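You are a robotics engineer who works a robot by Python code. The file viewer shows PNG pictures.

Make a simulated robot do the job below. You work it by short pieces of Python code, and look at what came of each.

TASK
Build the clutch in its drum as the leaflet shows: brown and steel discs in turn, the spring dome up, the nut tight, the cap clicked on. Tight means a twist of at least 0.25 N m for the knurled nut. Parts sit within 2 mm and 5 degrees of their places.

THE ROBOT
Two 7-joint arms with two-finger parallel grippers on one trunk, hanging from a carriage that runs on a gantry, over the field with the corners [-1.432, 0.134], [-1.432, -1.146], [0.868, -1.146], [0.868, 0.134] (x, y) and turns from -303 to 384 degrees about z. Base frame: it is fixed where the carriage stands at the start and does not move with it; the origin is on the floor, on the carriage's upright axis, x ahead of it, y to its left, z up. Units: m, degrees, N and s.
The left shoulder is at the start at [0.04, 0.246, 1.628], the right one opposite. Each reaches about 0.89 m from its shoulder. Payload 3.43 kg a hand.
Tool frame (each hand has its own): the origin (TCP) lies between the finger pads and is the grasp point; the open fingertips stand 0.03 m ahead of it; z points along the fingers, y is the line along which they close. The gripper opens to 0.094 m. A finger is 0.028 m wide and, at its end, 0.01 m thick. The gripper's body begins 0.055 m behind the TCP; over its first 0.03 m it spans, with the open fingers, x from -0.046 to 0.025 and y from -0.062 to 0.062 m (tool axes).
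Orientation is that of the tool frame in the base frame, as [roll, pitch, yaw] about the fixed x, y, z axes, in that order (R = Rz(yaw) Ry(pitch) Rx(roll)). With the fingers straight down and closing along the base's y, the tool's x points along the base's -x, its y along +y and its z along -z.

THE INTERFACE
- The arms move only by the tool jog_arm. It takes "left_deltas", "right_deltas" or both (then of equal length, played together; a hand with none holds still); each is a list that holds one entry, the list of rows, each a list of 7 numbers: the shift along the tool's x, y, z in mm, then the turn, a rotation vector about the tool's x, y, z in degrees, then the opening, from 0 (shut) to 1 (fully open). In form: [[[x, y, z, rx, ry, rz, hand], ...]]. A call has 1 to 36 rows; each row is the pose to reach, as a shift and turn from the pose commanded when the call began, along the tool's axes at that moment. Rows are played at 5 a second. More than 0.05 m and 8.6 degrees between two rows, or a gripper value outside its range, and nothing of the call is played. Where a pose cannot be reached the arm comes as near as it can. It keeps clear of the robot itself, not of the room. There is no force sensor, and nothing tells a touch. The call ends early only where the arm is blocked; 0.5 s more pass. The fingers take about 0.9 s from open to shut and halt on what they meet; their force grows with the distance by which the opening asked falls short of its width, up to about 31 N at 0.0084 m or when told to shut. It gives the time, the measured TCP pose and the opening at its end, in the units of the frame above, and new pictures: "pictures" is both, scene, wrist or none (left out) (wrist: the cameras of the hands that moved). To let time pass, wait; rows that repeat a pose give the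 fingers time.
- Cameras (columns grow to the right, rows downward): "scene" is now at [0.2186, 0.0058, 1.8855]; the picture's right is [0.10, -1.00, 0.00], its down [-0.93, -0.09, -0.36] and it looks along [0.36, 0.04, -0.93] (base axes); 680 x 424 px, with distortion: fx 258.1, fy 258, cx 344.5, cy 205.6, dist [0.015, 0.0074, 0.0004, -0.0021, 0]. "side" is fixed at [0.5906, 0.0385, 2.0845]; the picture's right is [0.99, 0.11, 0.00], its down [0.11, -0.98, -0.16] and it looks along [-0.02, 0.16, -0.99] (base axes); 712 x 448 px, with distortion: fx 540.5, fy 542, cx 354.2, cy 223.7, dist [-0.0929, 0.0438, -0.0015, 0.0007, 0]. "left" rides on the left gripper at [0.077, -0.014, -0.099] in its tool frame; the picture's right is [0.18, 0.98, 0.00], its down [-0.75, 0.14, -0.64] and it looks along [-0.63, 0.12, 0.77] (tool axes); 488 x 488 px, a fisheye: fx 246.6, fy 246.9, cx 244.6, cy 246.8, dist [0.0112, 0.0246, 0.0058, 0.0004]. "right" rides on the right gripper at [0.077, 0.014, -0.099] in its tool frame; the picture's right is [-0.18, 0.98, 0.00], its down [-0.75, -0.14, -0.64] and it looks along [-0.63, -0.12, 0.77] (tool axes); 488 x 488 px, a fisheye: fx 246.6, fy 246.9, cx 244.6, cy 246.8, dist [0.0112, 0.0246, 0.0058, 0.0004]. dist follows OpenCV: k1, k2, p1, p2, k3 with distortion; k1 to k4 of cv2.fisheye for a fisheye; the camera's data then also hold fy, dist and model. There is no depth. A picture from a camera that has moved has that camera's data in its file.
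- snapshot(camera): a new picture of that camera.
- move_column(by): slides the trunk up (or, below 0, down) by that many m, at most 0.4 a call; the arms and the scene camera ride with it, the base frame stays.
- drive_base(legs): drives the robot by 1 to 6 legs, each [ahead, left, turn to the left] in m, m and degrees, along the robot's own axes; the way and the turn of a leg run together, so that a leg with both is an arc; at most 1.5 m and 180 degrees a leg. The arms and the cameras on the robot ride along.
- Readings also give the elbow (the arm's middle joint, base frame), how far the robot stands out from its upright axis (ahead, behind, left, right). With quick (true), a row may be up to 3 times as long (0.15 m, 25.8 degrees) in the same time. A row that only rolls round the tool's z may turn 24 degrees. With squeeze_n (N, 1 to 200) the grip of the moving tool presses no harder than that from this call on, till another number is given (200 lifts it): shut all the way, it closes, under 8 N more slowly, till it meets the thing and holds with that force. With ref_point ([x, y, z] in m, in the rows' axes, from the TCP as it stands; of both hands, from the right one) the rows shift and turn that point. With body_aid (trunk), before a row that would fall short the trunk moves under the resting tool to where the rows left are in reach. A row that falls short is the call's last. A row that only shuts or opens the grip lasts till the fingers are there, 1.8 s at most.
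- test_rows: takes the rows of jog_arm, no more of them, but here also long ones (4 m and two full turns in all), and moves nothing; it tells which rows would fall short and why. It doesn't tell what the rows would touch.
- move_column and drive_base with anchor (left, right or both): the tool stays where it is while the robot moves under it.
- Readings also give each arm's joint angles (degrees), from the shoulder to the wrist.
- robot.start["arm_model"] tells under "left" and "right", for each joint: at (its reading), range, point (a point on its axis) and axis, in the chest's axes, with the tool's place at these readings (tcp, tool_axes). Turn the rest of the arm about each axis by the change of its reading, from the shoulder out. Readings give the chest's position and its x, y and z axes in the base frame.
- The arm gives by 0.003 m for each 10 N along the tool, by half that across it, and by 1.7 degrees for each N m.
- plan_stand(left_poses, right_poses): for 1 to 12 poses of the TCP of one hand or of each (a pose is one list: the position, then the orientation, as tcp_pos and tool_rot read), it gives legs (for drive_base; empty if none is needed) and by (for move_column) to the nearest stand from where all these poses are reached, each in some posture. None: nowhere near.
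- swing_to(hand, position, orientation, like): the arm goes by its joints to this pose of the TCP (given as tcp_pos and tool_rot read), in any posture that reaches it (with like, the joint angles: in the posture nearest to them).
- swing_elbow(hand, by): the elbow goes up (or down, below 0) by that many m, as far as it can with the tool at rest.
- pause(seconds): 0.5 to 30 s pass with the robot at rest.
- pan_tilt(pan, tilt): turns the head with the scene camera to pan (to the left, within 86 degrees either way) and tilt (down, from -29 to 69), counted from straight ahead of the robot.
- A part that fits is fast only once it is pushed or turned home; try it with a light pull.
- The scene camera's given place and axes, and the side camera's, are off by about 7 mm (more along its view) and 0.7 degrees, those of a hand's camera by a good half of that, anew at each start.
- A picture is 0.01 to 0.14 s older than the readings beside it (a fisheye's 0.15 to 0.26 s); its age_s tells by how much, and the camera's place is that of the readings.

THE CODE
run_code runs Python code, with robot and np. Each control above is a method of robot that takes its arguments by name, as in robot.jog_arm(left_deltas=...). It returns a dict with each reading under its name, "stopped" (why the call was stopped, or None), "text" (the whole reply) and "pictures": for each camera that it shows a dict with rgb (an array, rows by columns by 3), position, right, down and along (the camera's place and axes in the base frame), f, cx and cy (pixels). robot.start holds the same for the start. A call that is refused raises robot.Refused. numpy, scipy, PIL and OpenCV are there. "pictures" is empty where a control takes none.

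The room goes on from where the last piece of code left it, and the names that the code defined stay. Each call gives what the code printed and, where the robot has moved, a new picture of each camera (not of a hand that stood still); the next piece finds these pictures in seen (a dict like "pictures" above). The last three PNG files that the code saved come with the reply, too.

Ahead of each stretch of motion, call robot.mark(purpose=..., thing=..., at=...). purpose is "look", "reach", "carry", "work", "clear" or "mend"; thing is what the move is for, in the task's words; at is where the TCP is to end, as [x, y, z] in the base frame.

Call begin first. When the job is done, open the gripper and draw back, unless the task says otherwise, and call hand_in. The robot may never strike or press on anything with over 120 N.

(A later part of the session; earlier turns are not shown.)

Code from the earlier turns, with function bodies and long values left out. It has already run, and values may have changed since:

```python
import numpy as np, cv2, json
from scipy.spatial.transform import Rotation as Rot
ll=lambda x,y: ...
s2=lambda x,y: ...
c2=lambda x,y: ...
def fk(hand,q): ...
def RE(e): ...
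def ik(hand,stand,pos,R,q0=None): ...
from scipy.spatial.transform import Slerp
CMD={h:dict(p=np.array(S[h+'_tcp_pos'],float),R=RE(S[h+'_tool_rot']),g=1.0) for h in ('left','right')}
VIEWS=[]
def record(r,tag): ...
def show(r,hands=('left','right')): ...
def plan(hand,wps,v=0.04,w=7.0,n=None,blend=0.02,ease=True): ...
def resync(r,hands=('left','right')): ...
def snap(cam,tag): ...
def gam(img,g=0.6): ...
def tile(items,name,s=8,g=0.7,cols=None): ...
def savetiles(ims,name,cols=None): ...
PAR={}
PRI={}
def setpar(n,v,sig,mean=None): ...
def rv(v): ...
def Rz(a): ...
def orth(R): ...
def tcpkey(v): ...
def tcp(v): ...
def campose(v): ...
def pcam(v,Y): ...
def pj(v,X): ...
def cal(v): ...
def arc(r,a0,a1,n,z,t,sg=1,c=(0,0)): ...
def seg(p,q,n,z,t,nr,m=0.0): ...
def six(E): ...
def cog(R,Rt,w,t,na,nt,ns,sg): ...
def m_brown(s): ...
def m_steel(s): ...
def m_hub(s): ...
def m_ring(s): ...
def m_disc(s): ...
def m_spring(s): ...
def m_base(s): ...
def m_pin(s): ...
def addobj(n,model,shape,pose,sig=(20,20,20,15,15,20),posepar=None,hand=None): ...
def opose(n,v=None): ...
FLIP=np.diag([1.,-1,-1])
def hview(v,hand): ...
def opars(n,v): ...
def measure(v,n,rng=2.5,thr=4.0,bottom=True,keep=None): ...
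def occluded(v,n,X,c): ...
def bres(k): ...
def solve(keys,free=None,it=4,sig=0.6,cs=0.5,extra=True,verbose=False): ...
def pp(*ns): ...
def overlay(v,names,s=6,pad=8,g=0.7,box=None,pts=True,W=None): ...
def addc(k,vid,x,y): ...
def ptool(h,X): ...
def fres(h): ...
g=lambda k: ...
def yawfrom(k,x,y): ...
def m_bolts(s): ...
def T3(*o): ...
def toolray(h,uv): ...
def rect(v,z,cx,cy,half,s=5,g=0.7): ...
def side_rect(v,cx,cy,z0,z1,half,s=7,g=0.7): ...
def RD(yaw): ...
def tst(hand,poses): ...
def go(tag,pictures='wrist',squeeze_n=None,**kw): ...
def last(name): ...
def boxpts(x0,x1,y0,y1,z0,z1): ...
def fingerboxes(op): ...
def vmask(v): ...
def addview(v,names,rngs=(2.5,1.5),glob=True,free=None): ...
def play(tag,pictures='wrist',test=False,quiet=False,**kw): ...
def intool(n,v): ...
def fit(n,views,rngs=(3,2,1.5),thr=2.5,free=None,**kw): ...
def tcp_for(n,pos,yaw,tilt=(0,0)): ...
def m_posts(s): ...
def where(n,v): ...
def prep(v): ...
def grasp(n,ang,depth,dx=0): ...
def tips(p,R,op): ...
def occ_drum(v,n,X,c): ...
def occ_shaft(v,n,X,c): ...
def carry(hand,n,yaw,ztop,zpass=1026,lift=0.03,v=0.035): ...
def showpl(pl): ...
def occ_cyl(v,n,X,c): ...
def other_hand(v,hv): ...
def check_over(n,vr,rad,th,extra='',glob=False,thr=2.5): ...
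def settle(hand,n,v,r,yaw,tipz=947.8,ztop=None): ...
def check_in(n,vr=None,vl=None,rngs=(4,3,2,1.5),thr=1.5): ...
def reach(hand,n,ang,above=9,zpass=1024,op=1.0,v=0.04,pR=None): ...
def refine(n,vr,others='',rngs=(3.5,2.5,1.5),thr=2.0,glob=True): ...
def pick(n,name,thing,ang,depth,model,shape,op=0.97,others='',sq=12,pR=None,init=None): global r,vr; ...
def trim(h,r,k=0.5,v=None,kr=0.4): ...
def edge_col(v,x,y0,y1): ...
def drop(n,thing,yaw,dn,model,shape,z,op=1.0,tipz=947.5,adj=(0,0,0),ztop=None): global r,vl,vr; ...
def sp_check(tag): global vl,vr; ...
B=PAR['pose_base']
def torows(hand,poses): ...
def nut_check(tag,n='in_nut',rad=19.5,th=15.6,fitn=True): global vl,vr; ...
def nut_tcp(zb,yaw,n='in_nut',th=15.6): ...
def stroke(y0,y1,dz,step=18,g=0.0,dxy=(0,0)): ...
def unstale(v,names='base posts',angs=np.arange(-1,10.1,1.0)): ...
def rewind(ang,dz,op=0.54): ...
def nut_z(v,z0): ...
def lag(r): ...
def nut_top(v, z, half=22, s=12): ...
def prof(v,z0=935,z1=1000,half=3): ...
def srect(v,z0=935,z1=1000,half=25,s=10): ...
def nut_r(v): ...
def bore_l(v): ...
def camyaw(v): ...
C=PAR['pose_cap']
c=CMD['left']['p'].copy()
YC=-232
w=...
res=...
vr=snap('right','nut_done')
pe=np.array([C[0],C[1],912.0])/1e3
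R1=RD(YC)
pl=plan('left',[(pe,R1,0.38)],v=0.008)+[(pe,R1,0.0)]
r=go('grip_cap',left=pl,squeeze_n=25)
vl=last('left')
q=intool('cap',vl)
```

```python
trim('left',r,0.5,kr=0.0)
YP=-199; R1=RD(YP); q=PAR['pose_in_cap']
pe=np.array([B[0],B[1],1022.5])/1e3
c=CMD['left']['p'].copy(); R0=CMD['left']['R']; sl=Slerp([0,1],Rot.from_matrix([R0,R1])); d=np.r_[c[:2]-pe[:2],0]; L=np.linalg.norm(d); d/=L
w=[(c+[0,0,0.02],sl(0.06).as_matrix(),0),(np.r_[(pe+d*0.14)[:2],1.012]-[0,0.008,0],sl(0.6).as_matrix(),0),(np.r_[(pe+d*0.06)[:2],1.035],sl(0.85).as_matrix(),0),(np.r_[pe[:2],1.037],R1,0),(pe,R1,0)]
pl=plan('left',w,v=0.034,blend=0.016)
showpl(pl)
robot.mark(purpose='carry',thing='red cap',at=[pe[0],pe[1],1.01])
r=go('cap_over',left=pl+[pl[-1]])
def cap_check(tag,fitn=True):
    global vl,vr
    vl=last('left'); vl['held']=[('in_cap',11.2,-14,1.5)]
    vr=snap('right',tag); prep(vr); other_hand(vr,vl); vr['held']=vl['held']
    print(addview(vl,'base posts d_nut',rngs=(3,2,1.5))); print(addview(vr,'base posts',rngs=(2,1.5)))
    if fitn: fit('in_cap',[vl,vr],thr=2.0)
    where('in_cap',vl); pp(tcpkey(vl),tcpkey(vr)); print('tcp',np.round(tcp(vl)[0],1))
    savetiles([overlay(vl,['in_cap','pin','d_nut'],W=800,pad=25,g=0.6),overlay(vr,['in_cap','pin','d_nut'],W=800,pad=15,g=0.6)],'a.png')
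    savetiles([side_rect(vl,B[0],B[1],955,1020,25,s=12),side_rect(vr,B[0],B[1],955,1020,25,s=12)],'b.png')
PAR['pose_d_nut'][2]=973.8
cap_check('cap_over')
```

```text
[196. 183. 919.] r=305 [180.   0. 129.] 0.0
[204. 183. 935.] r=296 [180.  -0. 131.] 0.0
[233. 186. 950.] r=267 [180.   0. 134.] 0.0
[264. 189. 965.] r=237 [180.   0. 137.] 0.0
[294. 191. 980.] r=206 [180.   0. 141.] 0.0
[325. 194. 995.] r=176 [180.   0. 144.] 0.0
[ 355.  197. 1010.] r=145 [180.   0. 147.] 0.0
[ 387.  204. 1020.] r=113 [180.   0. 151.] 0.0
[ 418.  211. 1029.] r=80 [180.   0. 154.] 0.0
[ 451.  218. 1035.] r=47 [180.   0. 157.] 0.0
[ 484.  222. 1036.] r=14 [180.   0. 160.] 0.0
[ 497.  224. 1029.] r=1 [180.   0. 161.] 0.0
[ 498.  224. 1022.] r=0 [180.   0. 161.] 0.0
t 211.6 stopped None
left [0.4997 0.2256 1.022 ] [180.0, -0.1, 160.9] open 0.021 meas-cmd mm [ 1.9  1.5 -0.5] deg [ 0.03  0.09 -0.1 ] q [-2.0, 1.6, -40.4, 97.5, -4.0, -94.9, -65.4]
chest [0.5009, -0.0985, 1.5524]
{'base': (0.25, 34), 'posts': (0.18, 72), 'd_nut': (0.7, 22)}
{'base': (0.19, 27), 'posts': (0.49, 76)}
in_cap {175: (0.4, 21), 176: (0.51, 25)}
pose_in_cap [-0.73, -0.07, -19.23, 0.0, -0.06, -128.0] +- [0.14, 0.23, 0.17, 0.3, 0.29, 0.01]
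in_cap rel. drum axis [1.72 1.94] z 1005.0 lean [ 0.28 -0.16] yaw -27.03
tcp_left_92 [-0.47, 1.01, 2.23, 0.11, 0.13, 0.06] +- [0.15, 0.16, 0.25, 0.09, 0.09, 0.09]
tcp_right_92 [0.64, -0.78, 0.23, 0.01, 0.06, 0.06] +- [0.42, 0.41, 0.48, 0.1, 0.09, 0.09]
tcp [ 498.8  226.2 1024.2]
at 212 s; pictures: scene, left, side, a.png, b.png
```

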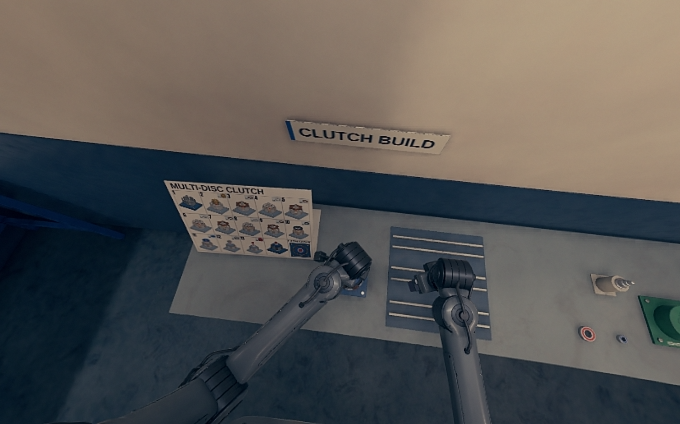

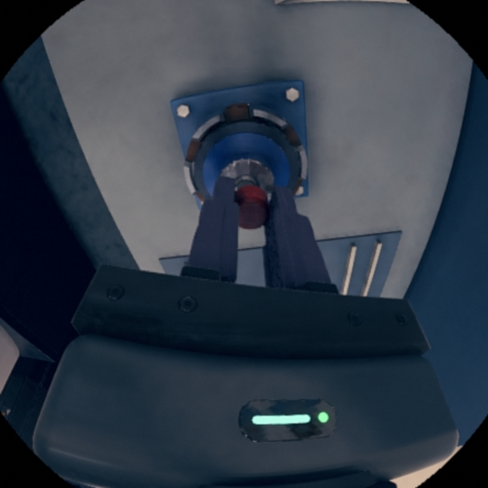

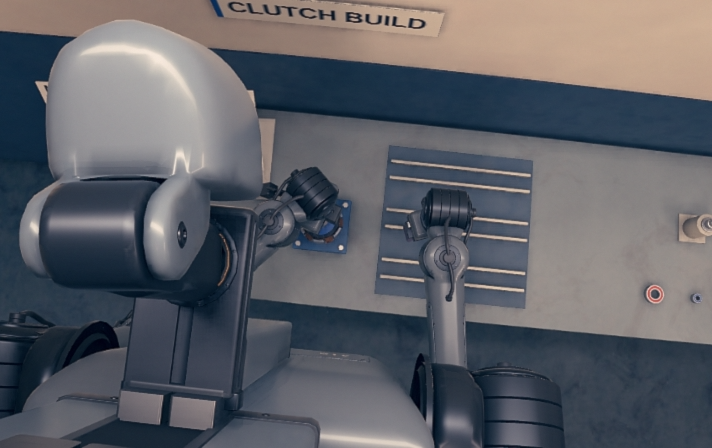

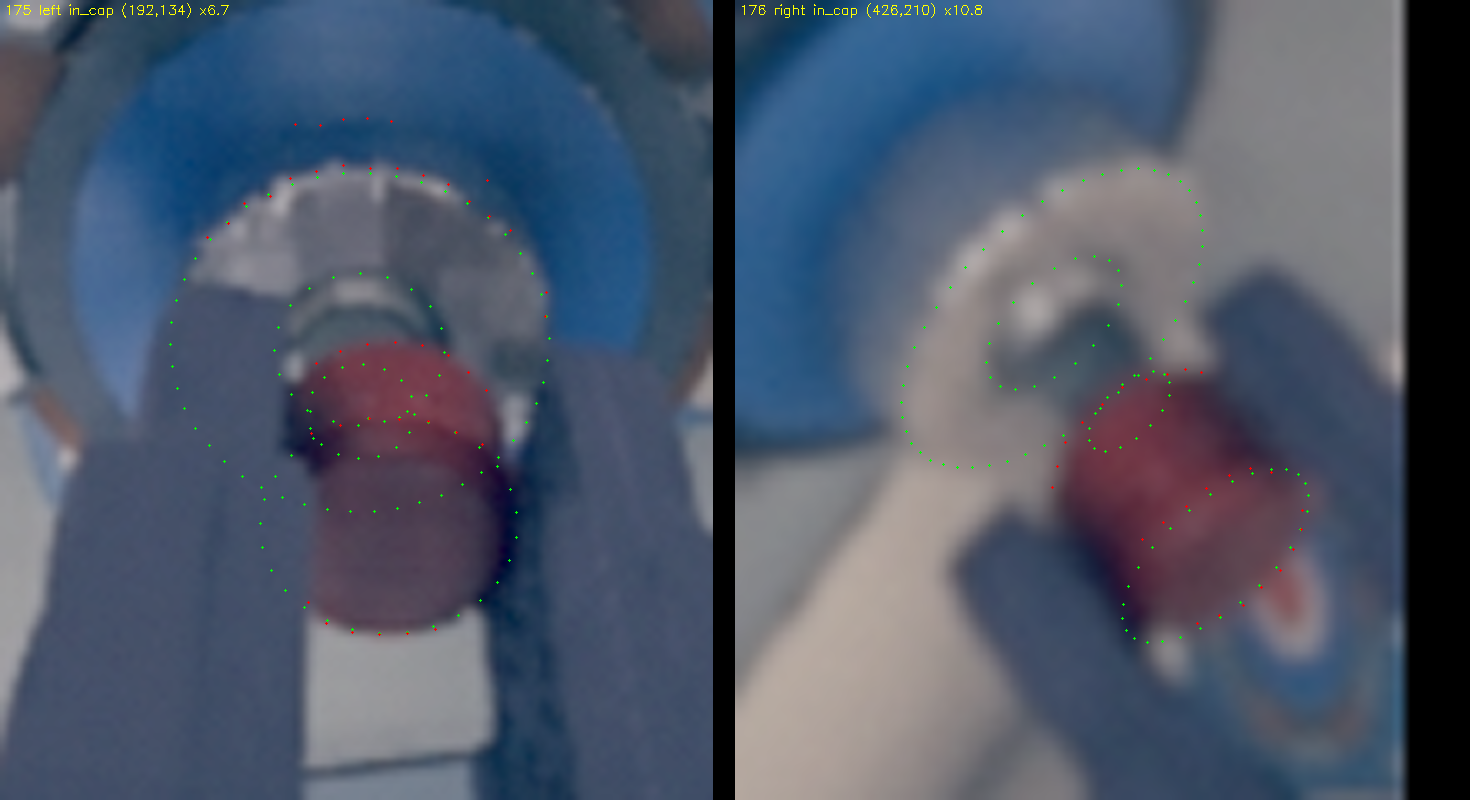

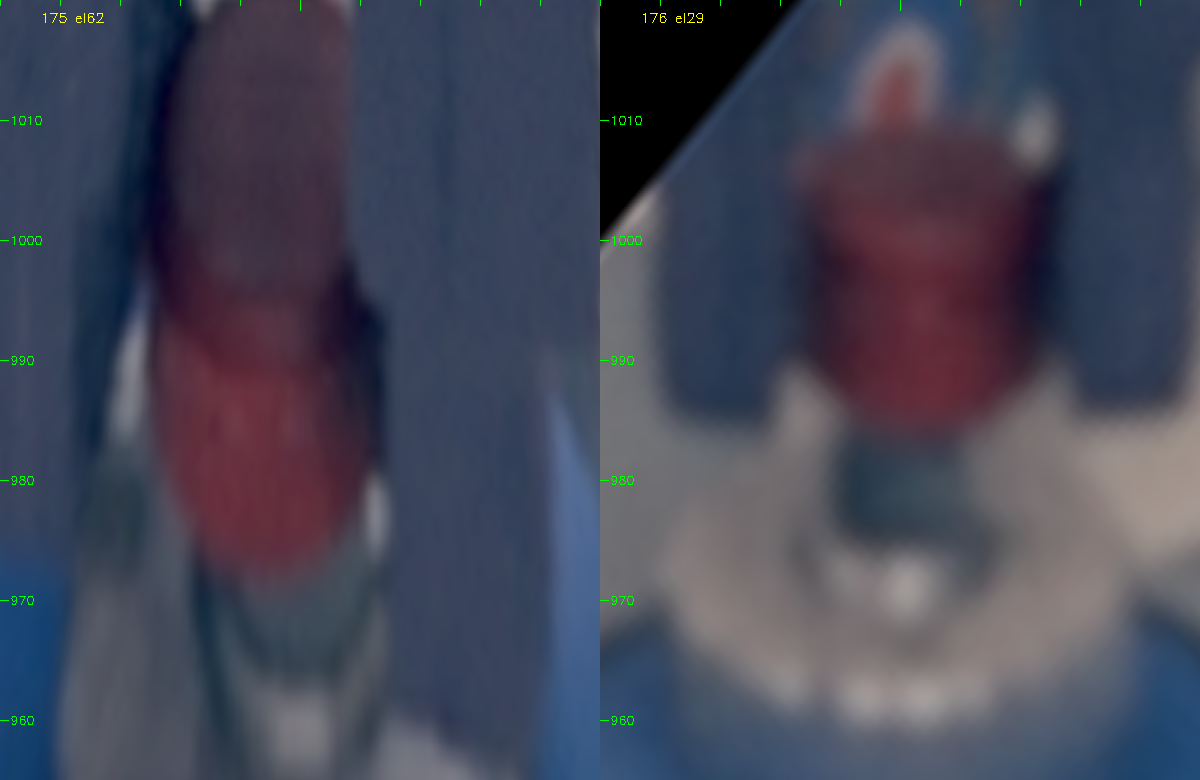

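```python
r=robot.pause(seconds=0.5); record(r,'pause'); show(r,('left',))
v=snap('left','cap_over2'); prep(v)
PRI['pose_in_cap']=(np.array([0,0,-18.0,0,0,-128.]),np.array([1,.3,1,.3,.3,.01]))
cap_check('cap_over2')
```

```text
t 212.1 stopped None
left [0.4996 0.2255 1.0219] [180.0, -0.1, 160.9] open 0.021 meas-cmd mm [ 1.8  1.4 -0.6] deg [ 0.03  0.09 -0.1 ] q [-2.0, 1.6, -40.3, 97.5, -4.0, -94.9, -65.4]
chest [0.5009, -0.0985, 1.5524]
{'base': (0.27, 33), 'posts': (0.21, 72), 'd_nut': (0.67, 22)}
{'base': (0.19, 27), 'posts': (0.49, 77)}
in_cap {177: (0.37, 21), 178: (0.47, 25)}
pose_in_cap [-0.19, -0.15, -18.25, -0.03, -0.09, -128.0] +- [0.13, 0.19, 0.16, 0.3, 0.29, 0.01]
in_cap rel. drum axis [1.25 1.65] z 1004.0 lean [ 0.24 -0.2 ] yaw -27.08
tcp_left_93 [-0.37, 0.54, 0.38, 0.11, 0.08, 0.01] +- [0.15, 0.16, 0.25, 0.09, 0.09, 0.09]
tcp_right_93 [0.9, -0.64, 0.33, 0.02, 0.06, 0.05] +- [0.42, 0.41, 0.48, 0.1, 0.09, 0.09]
tcp [ 498.8  225.6 1022.3]
at 212 s; pictures: scene, side, a.png, b.png
```

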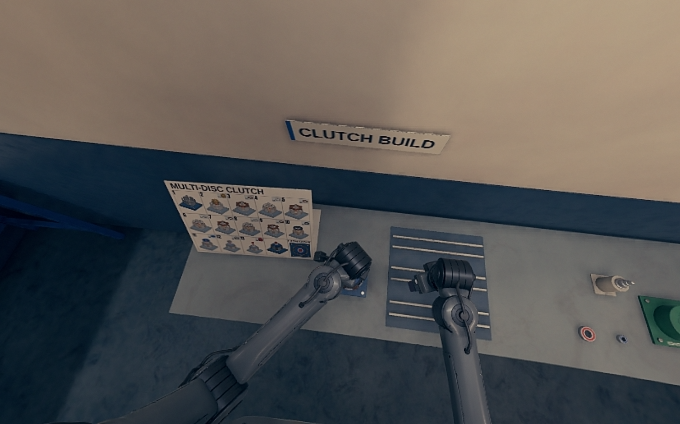

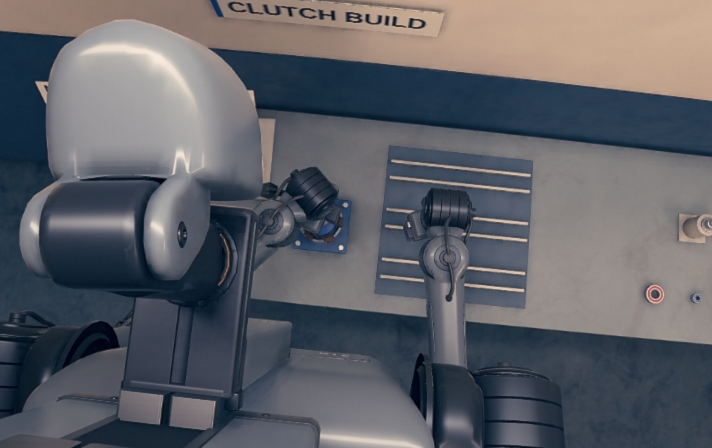

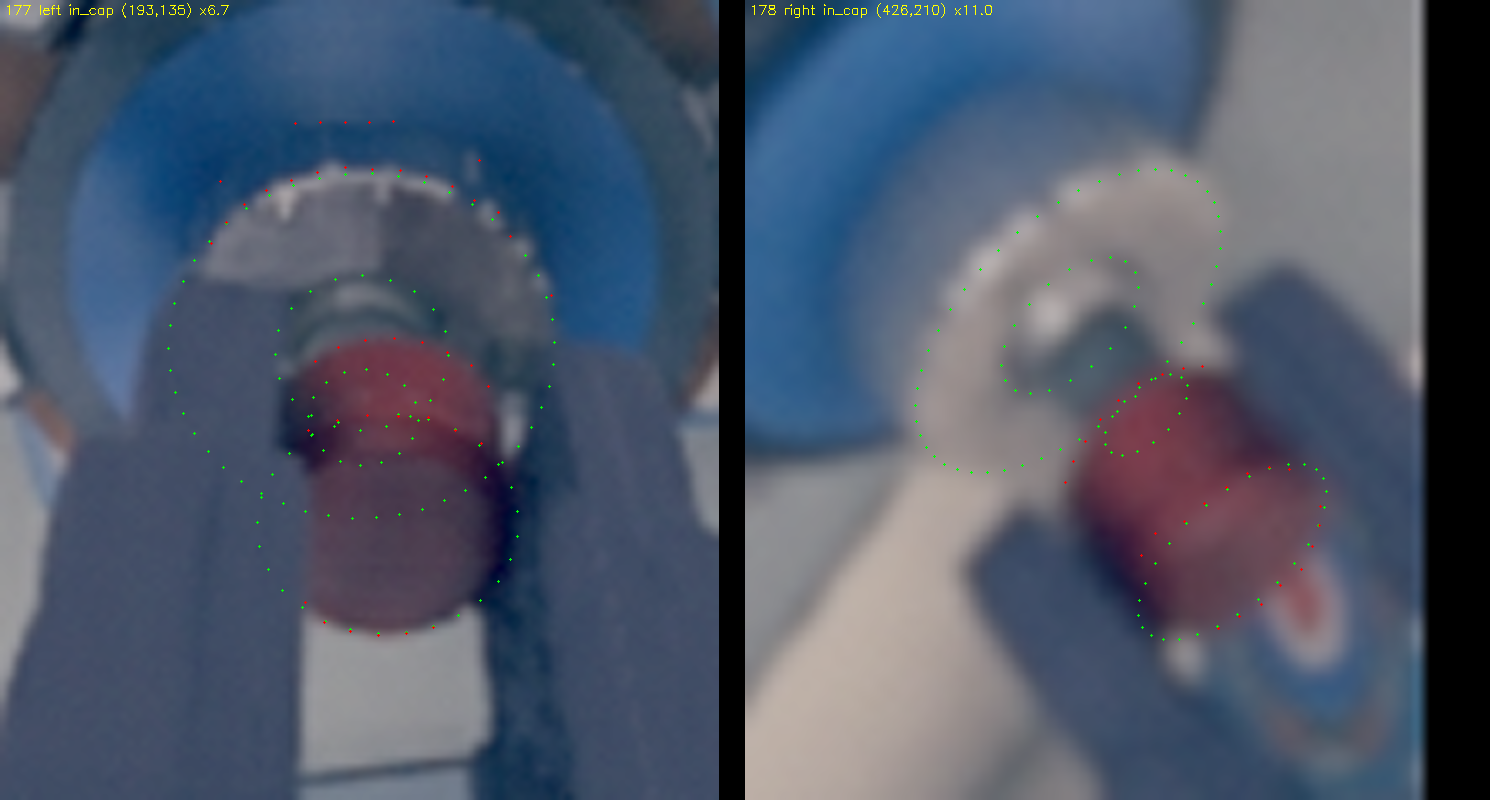

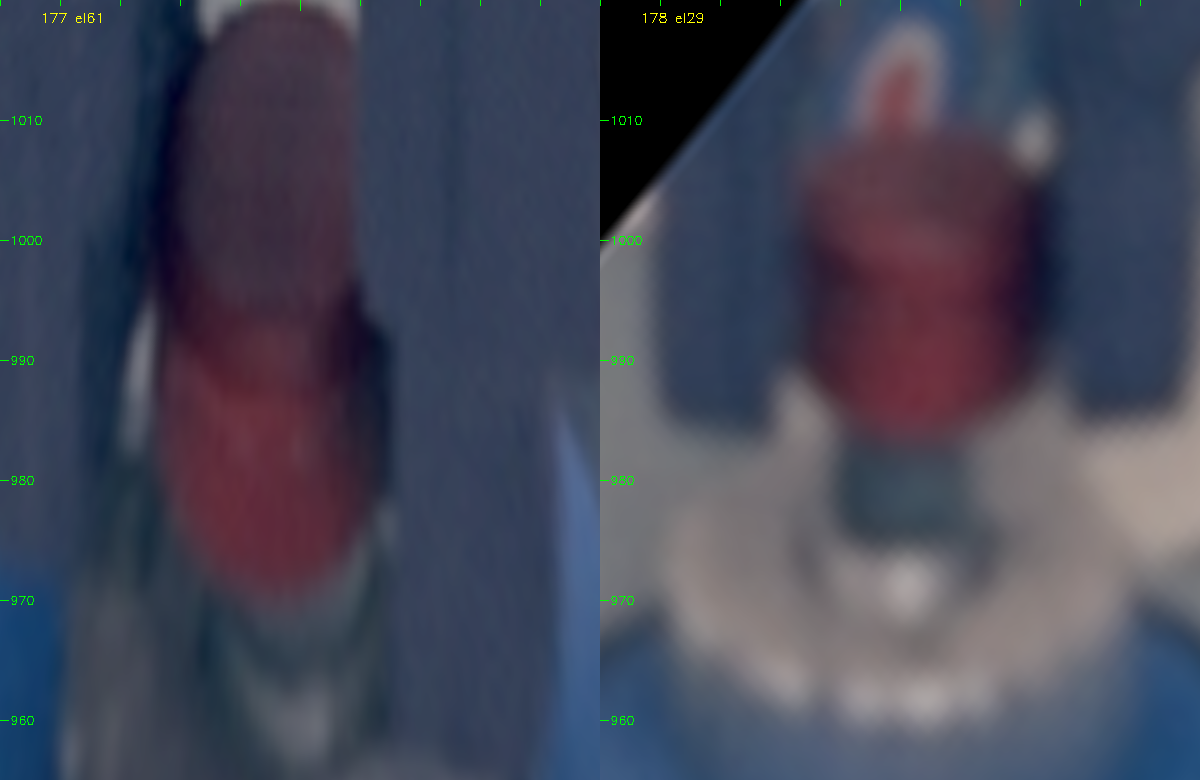

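```python
trim('left',r,1.0,vl,kr=0.0)
def cap_tcp(ztop,yaw=YP):
    q=PAR['pose_in_cap']; R=RD(yaw); F=R@FLIP
    return (np.array([B[0],B[1],ztop])-F@q[:3])/1e3,R
p1,R1=cap_tcp(1002.8); p2,_=cap_tcp(1000.3)
print(np.round((p2-CMD['left']['p'])*1e3,2))
robot.mark(purpose='carry',thing='red cap',at=list(cap_tcp(992)[0]))
r=go('cap_tip',left=[(p1,R1,0),(p2,R1,0),(p2,R1,0),(p2,R1,0)])
PRI['pose_in_cap']=(PAR['pose_in_cap'].copy(),np.array([.3,.2,.3,.3,.3,.01]))
cap_check('cap_tip')
```

```text
[-1.3  -1.6  -3.74]
t 213.0 stopped None
left [0.4986 0.2233 1.0182] [180.0, -0.1, 160.9] open 0.021 meas-cmd mm [ 1.1 -0.7 -0.3] deg [ 0.03  0.09 -0.1 ] q [-2.3, 1.9, -40.4, 97.3, -4.0, -94.3, -65.3]
chest [0.5009, -0.0985, 1.5524]
{'base': (0.23, 30), 'posts': (0.2, 72), 'd_nut': (0.7, 24)}
{'base': (0.23, 27), 'posts': (0.49, 74)}
in_cap {179: (0.45, 20), 180: (0.49, 23)}
pose_in_cap [-0.18, -0.12, -18.31, -0.03, -0.15, -128.0] +- [0.13, 0.16, 0.15, 0.3, 0.29, 0.01]
in_cap rel. drum axis [ 0.39 -0.56] z 1001.0 lean [ 0.33 -0.17] yaw -27.1
tcp_left_94 [-0.43, 0.41, 1.22, 0.06, 0.11, -0.01] +- [0.15, 0.15, 0.25, 0.09, 0.09, 0.09]
tcp_right_94 [0.71, -0.78, 0.23, 0.01, 0.06, 0.04] +- [0.42, 0.41, 0.48, 0.1, 0.09, 0.09]
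tcp [ 498.   223.5 1019.3]
at 213 s; pictures: scene, left, side, a.png, b.png
```

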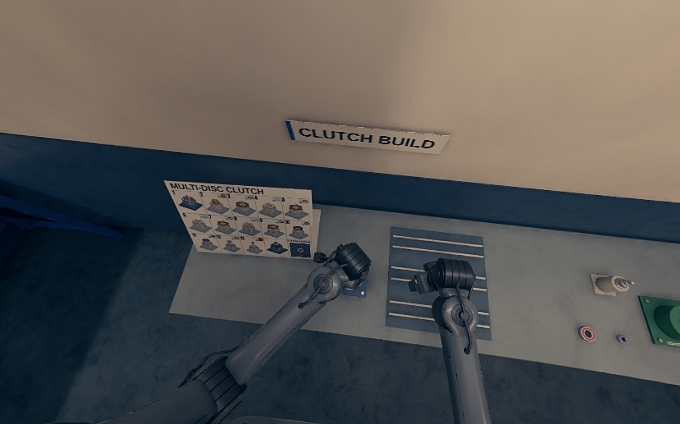

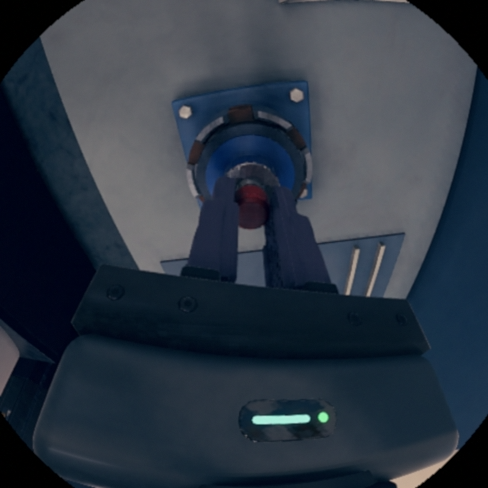

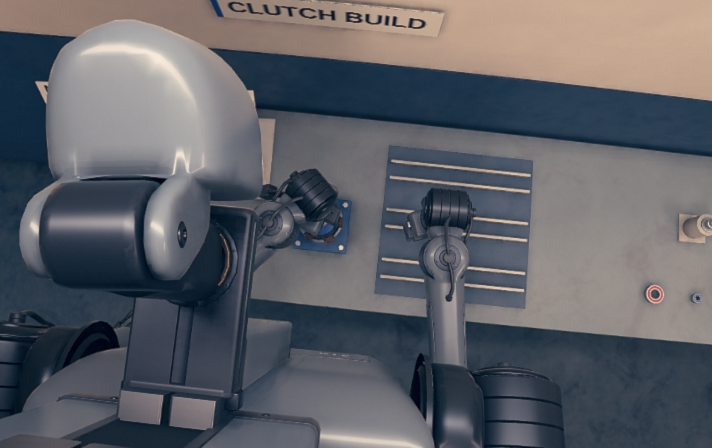

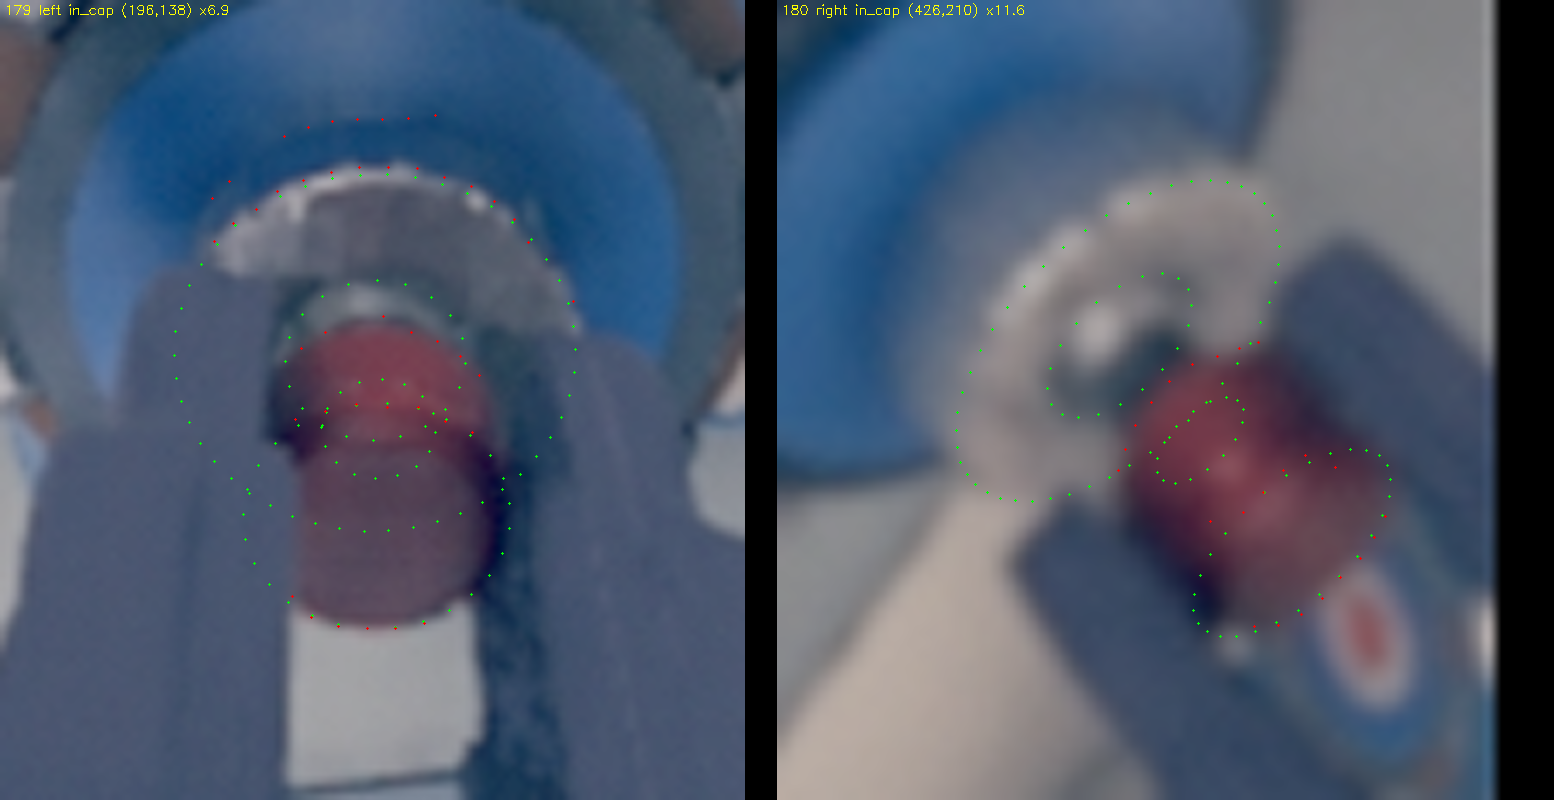

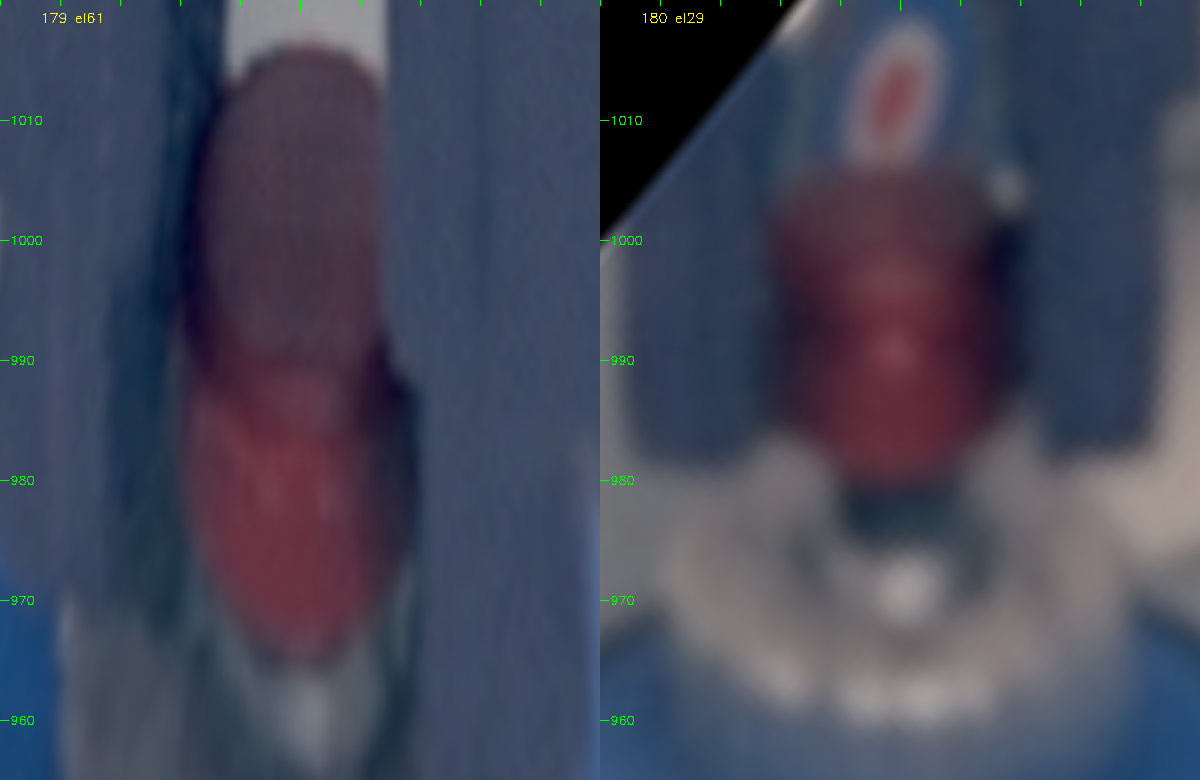

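```python
trim('left',r,1.0,vl,kr=0.0)
offz=r['left_tcp_pos'][2]-CMD['left']['p'][2]
c=CMD['left']['p'].copy(); p2,R1=cap_tcp(992.0); p2[:2]=c[:2]+0.7*(p2[:2]-c[:2])
robot.mark(purpose='work',thing='red cap',at=list(p2))
pl=[(np.r_[p2[:2],c[2]+(p2[2]-c[2])*t],R1,0) for t in (0.15,0.45,0.8,1,1,1)]
r=go('cap_push',left=pl)
cap_check('cap_push'); print('held up',round(tcp(vl)[0][2]-p2[2]*1e3,2))
```

```text
t 214.3 stopped None
left [0.4967 0.2242 1.0093] [180.0, -0.1, 160.9] open 0.021 meas-cmd mm [-1.   0.3 -1. ] deg [ 0.03  0.09 -0.1 ] q [-2.2, 1.9, -40.4, 96.0, -4.1, -93.1, -65.3]
chest [0.5008, -0.0985, 1.5524]
{'base': (0.24, 27), 'posts': (0.17, 75), 'd_nut': (0.92, 14)}
{'base': (0.22, 27), 'posts': (0.43, 71)}
in_cap {181: (0.44, 21), 182: (0.5, 23)}
pose_in_cap [-0.15, -0.16, -18.23, -0.03, -0.11, -128.0] +- [0.13, 0.16, 0.17, 0.3, 0.29, 0.01]
in_cap rel. drum axis [-0.48  0.11] z 992.1 lean [ 0.18 -0.11] yaw -27.06
tcp_left_95 [0.36, 0.08, 0.95, 0.01, -0.02, 0.03] +- [0.14, 0.15, 0.24, 0.1, 0.1, 0.09]
tcp_right_95 [0.74, -0.41, 0.29, 0.03, 0.07, 0.01] +- [0.42, 0.41, 0.48, 0.1, 0.09, 0.09]
tcp [ 497.1  224.1 1010.3]
held up -0.01
at 214 s; pictures: scene, left, side, a.png, b.png
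```

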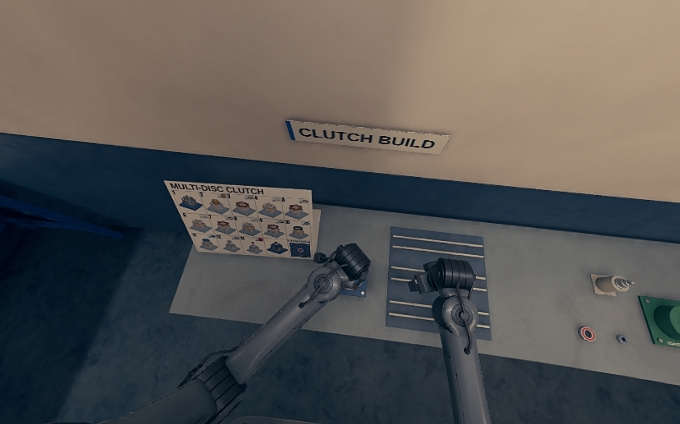

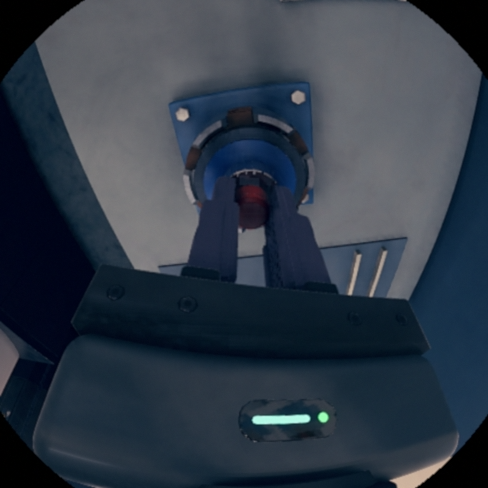

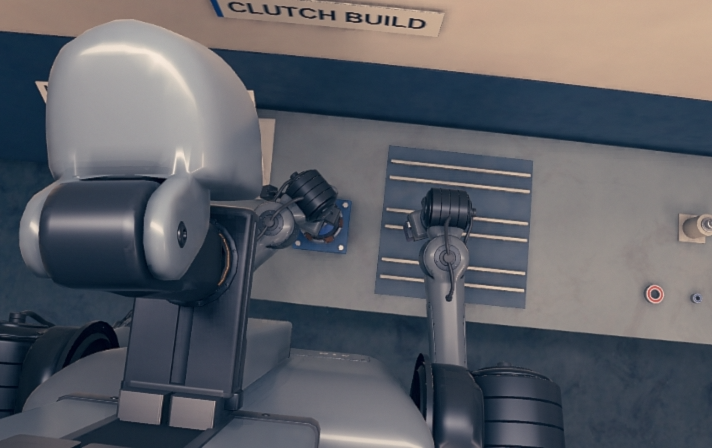

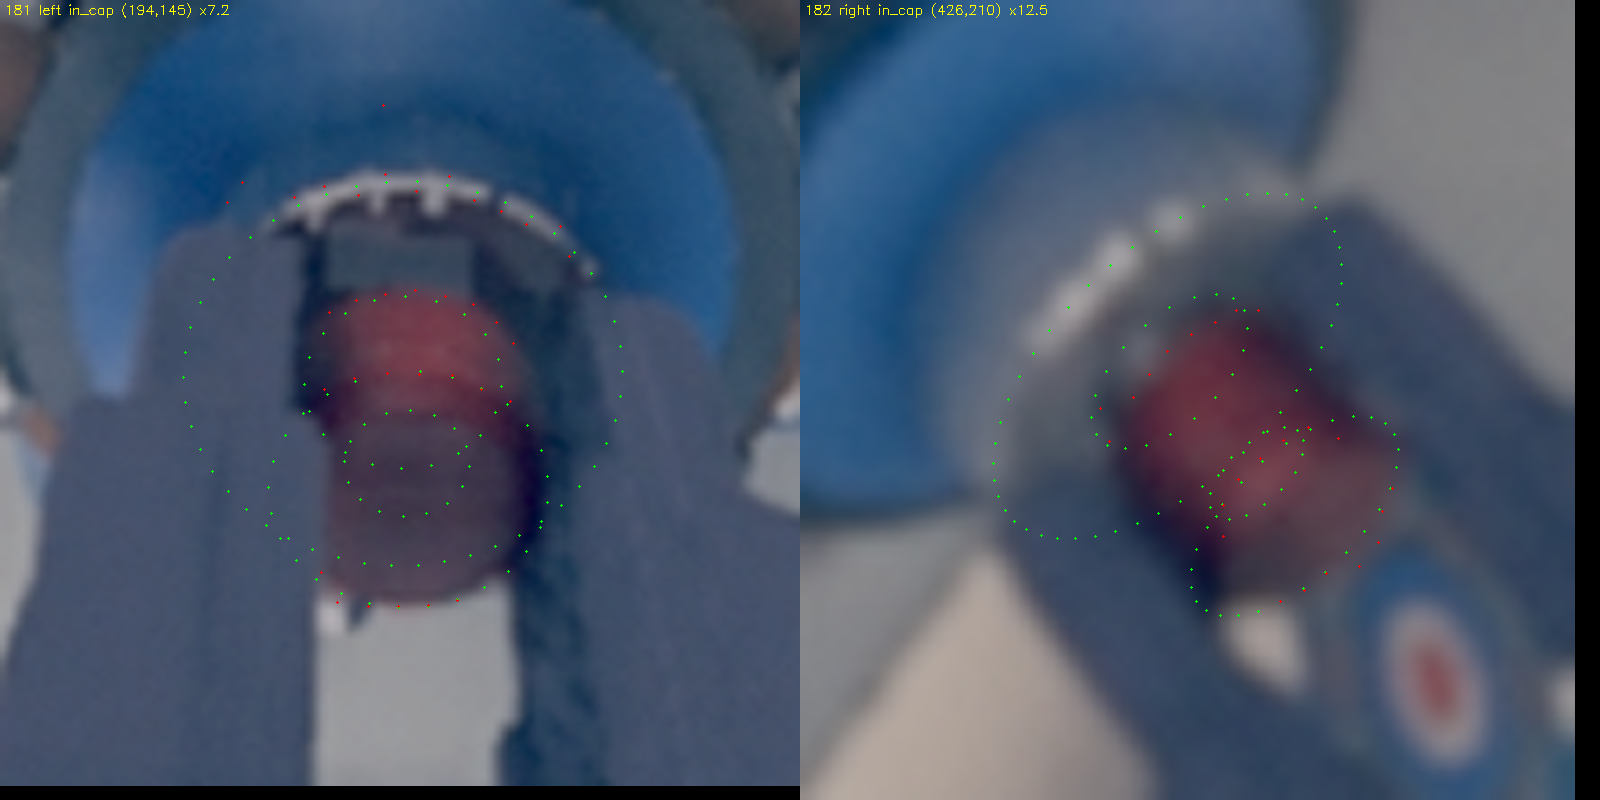

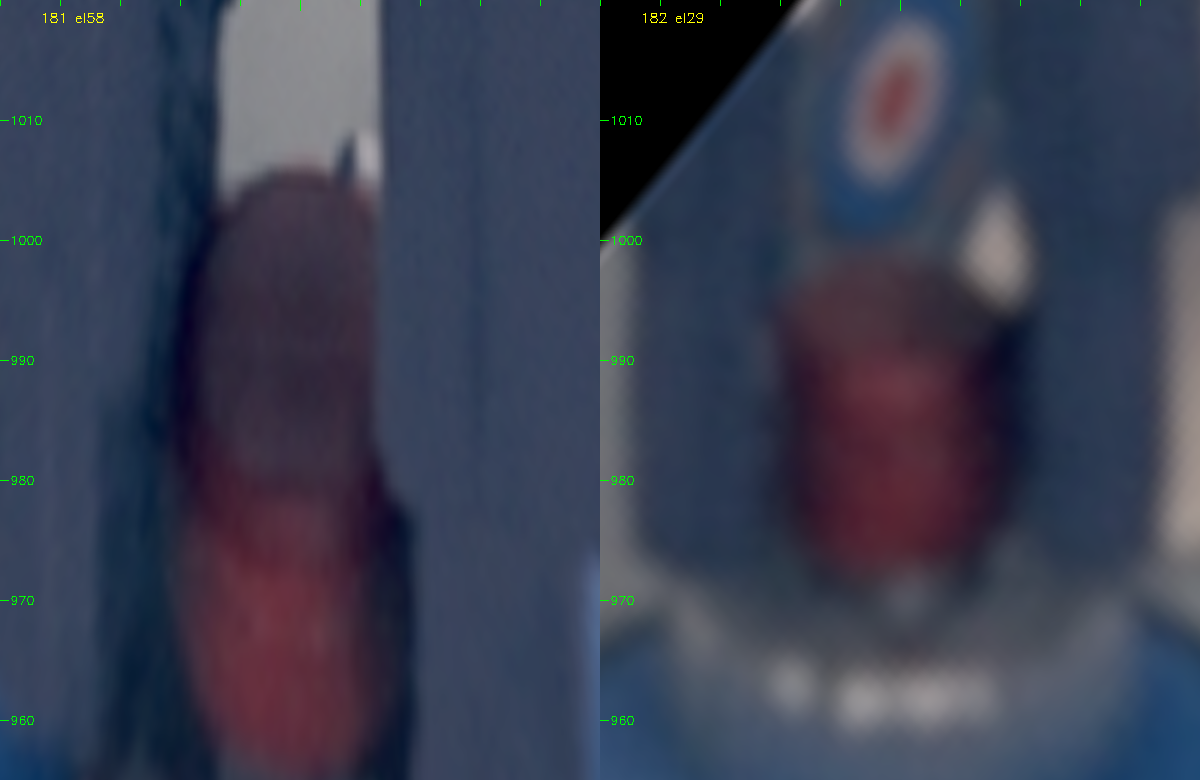

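```python
c=CMD['left']['p'].copy(); CAP0=c.copy()
p2=c+[0.0002,0,-0.008]
robot.mark(purpose='work',thing='red cap',at=list(c-[0,0,0.002]))
pl=[(c+(p2-c)*t,R1,0) for t in (0.25,0.5,0.75,1,1,1)]
r=go('cap_press',left=pl)
PRI['pose_in_cap']=(PAR['pose_in_cap'].copy(),np.array([.3,.2,1.5,.5,.5,.01]))
cap_check('cap_press'); print('held up',round(tcp(vl)[0][2]-p2[2]*1e3,2))
```

```text
t 215.6 stopped None
left [0.4984 0.2235 1.0084] [180.0, -0.3, 161.1] open 0.021 meas-cmd mm [ 0.5 -0.4  6.1] deg [0.1  0.28 0.1 ] q [-2.1, 1.7, -40.4, 95.5, -4.2, -92.9, -65.2]
chest [0.5006, -0.0985, 1.5525]
{'base': (0.26, 27), 'posts': (0.22, 75), 'd_nut': (0.8, 15)}
{'base': (0.25, 27), 'posts': (0.47, 72)}
in_cap {183: (0.49, 21), 184: (0.5, 23)}
pose_in_cap [-0.2, -0.2, -17.86, -0.05, -0.12, -128.0] +- [0.15, 0.17, 0.22, 0.49, 0.46, 0.01]
in_cap rel. drum axis [0.1  0.04] z 991.0 lean [ 0.4  -0.24] yaw -26.9
tcp_left_96 [-0.49, 0.44, 0.57, 0.06, 0.02, -0.01] +- [0.14, 0.14, 0.24, 0.1, 0.09, 0.09]
tcp_right_96 [0.1, -0.6, 0.97, 0.02, 0.14, 0.05] +- [0.42, 0.41, 0.48, 0.1, 0.09, 0.09]
tcp [ 497.7  224.  1008.9]
held up 6.58
at 216 s; pictures: scene, side, a.png, b.png
```

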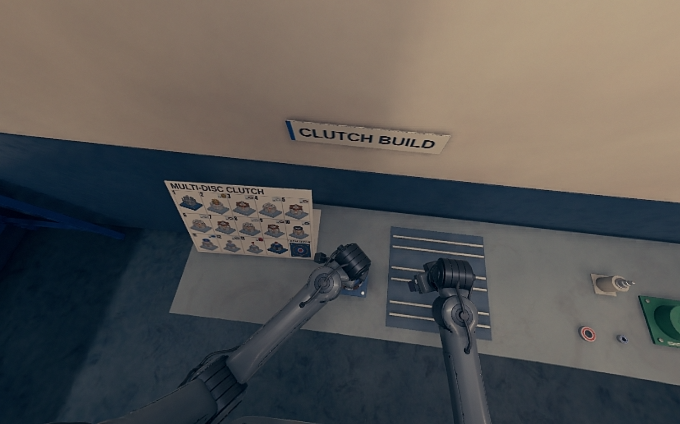

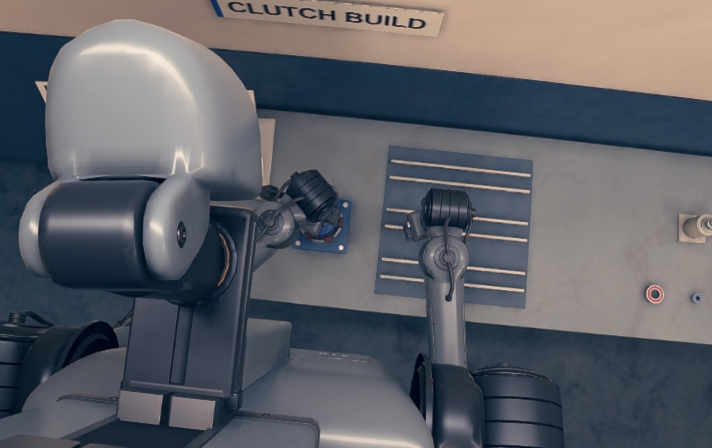

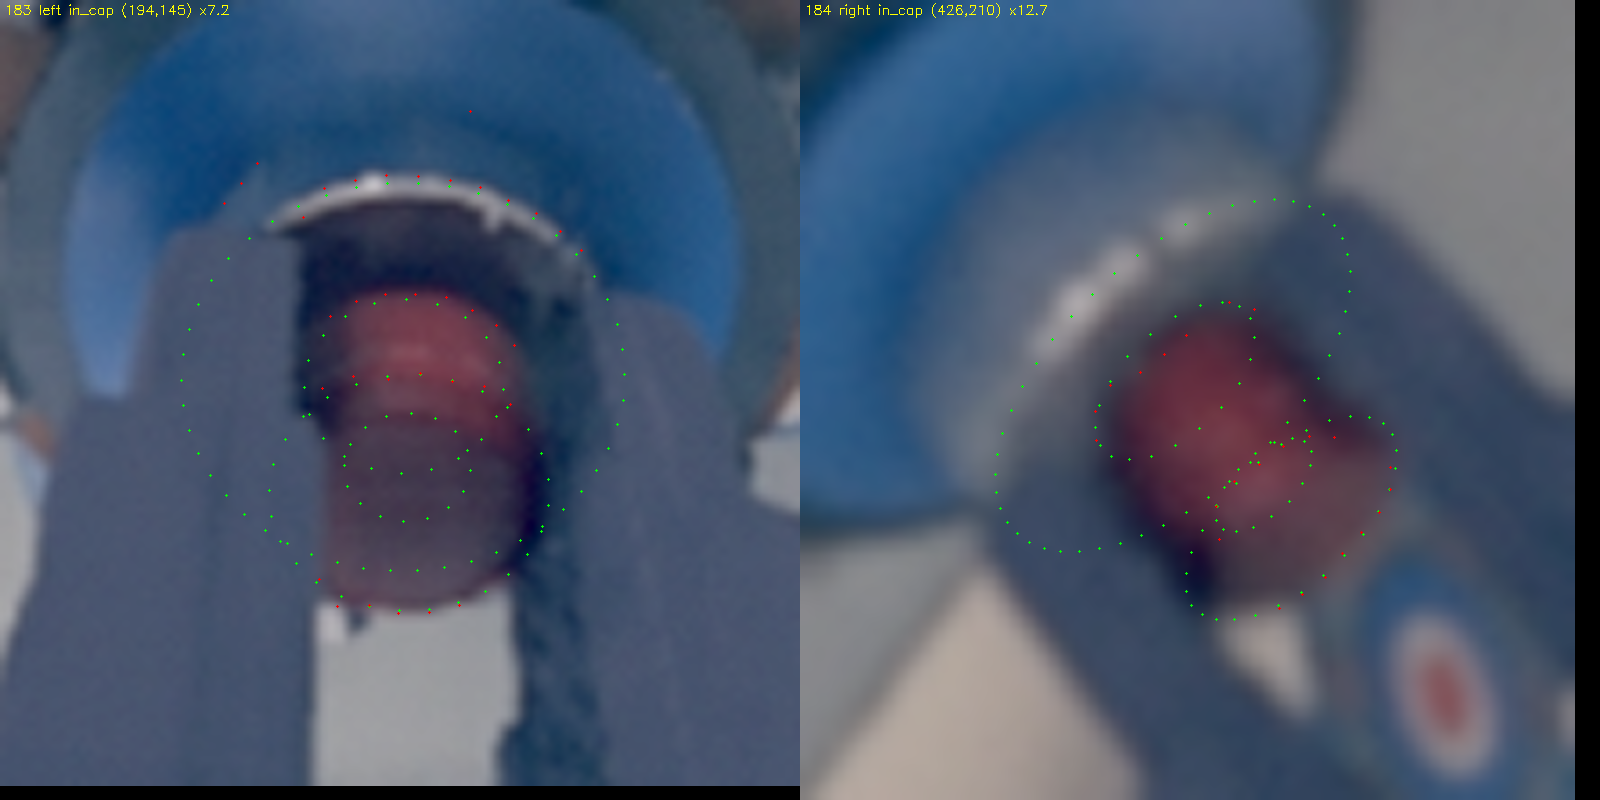

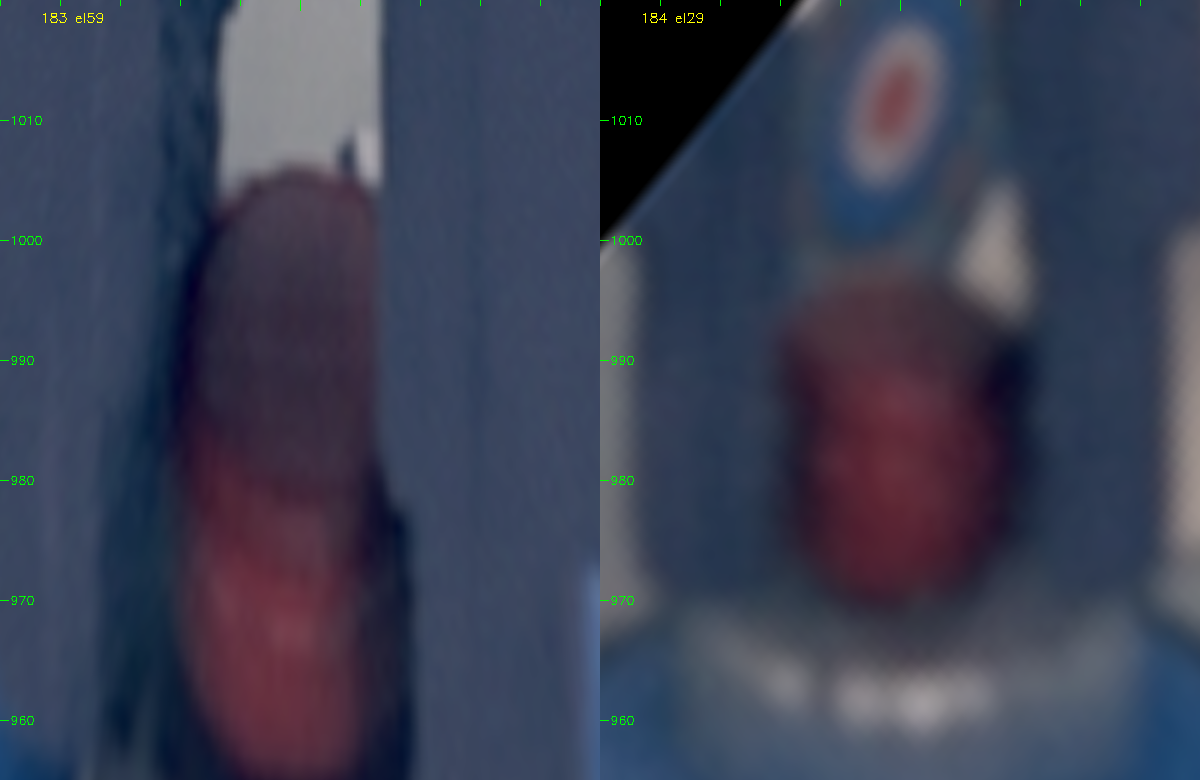

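```python
c=CMD['left']['p'].copy()
robot.mark(purpose='work',thing='red cap',at=list(c+[0,0,0.012]))
r=go('cap_ease',left=[(c+[0,0,0.0035],R1,0),(c+[0,0,0.0065],R1,0)])
c=CMD['left']['p'].copy()
r=go('cap_pull',left=[(c+[0,0,z/1e3],R1,0) for z in (0.3,1.5,3.0,4.5,5.5,5.5,5.5)],squeeze_n=2.5)
addobj('d_cap',m_disc,'s_cap',[B[0],B[1],992,0,0,0],sig=(.5,.5,6,2,2,.01))
vl=last('left'); vl['held']=[]; vr=snap('right','cap_pull'); prep(vr); other_hand(vr,vl)
print(addview(vl,'base posts',rngs=(3,2,1.5))); print(addview(vr,'base posts',rngs=(2,1.5))); print('tcp',np.round(tcp(vl)[0],1))
fit('d_cap',[vl,vr],rngs=(4,3,2,1.5),thr=2.0)
savetiles([side_rect(VIEWS[184],B[0],B[1],955,1020,25,s=12),side_rect(vr,B[0],B[1],955,1020,25,s=12)],'b.png')
savetiles([overlay(vl,['d_cap','d_nut'],W=800,pad=25,g=0.6),overlay(vr,['d_cap','d_nut'],W=800,pad=15,g=0.6)],'a.png')
```

```text
t 216.2 stopped None
left [0.4984 0.2235 1.0084] [179.9, -0.3, 161.1] open 0.021 meas-cmd mm [ 0.5 -0.4 -0.4] deg [0.19 0.25 0.1 ] q [-2.1, 1.8, -40.4, 95.7, -4.2, -92.9, -65.1]
chest [0.5009, -0.0984, 1.5521]
t 217.8 stopped None
left [0.4988 0.2236 1.0126] [179.9, -0.3, 161.1] open 0.0214 meas-cmd mm [ 0.9 -0.3 -1.7] deg [0.19 0.25 0.1 ] q [-2.2, 1.8, -40.4, 96.3, -4.3, -93.5, -65.0]
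chest [0.5009, -0.0985, 1.5524]
{'base': (0.21, 27), 'posts': (0.19, 75)}
{'base': (0.21, 27), 'posts': (0.49, 74)}
tcp [ 497.5  224.  1012. ]
d_cap {186: (0.47, 23), 187: (0.55, 24)}
pose_d_cap [497.68, 224.16, 991.04, 0.16, 0.21, -0.0] +- [0.21, 0.27, 0.2, 1.44, 1.21, 0.01]
at 218 s; pictures: scene, left, side, b.png, a.png
```

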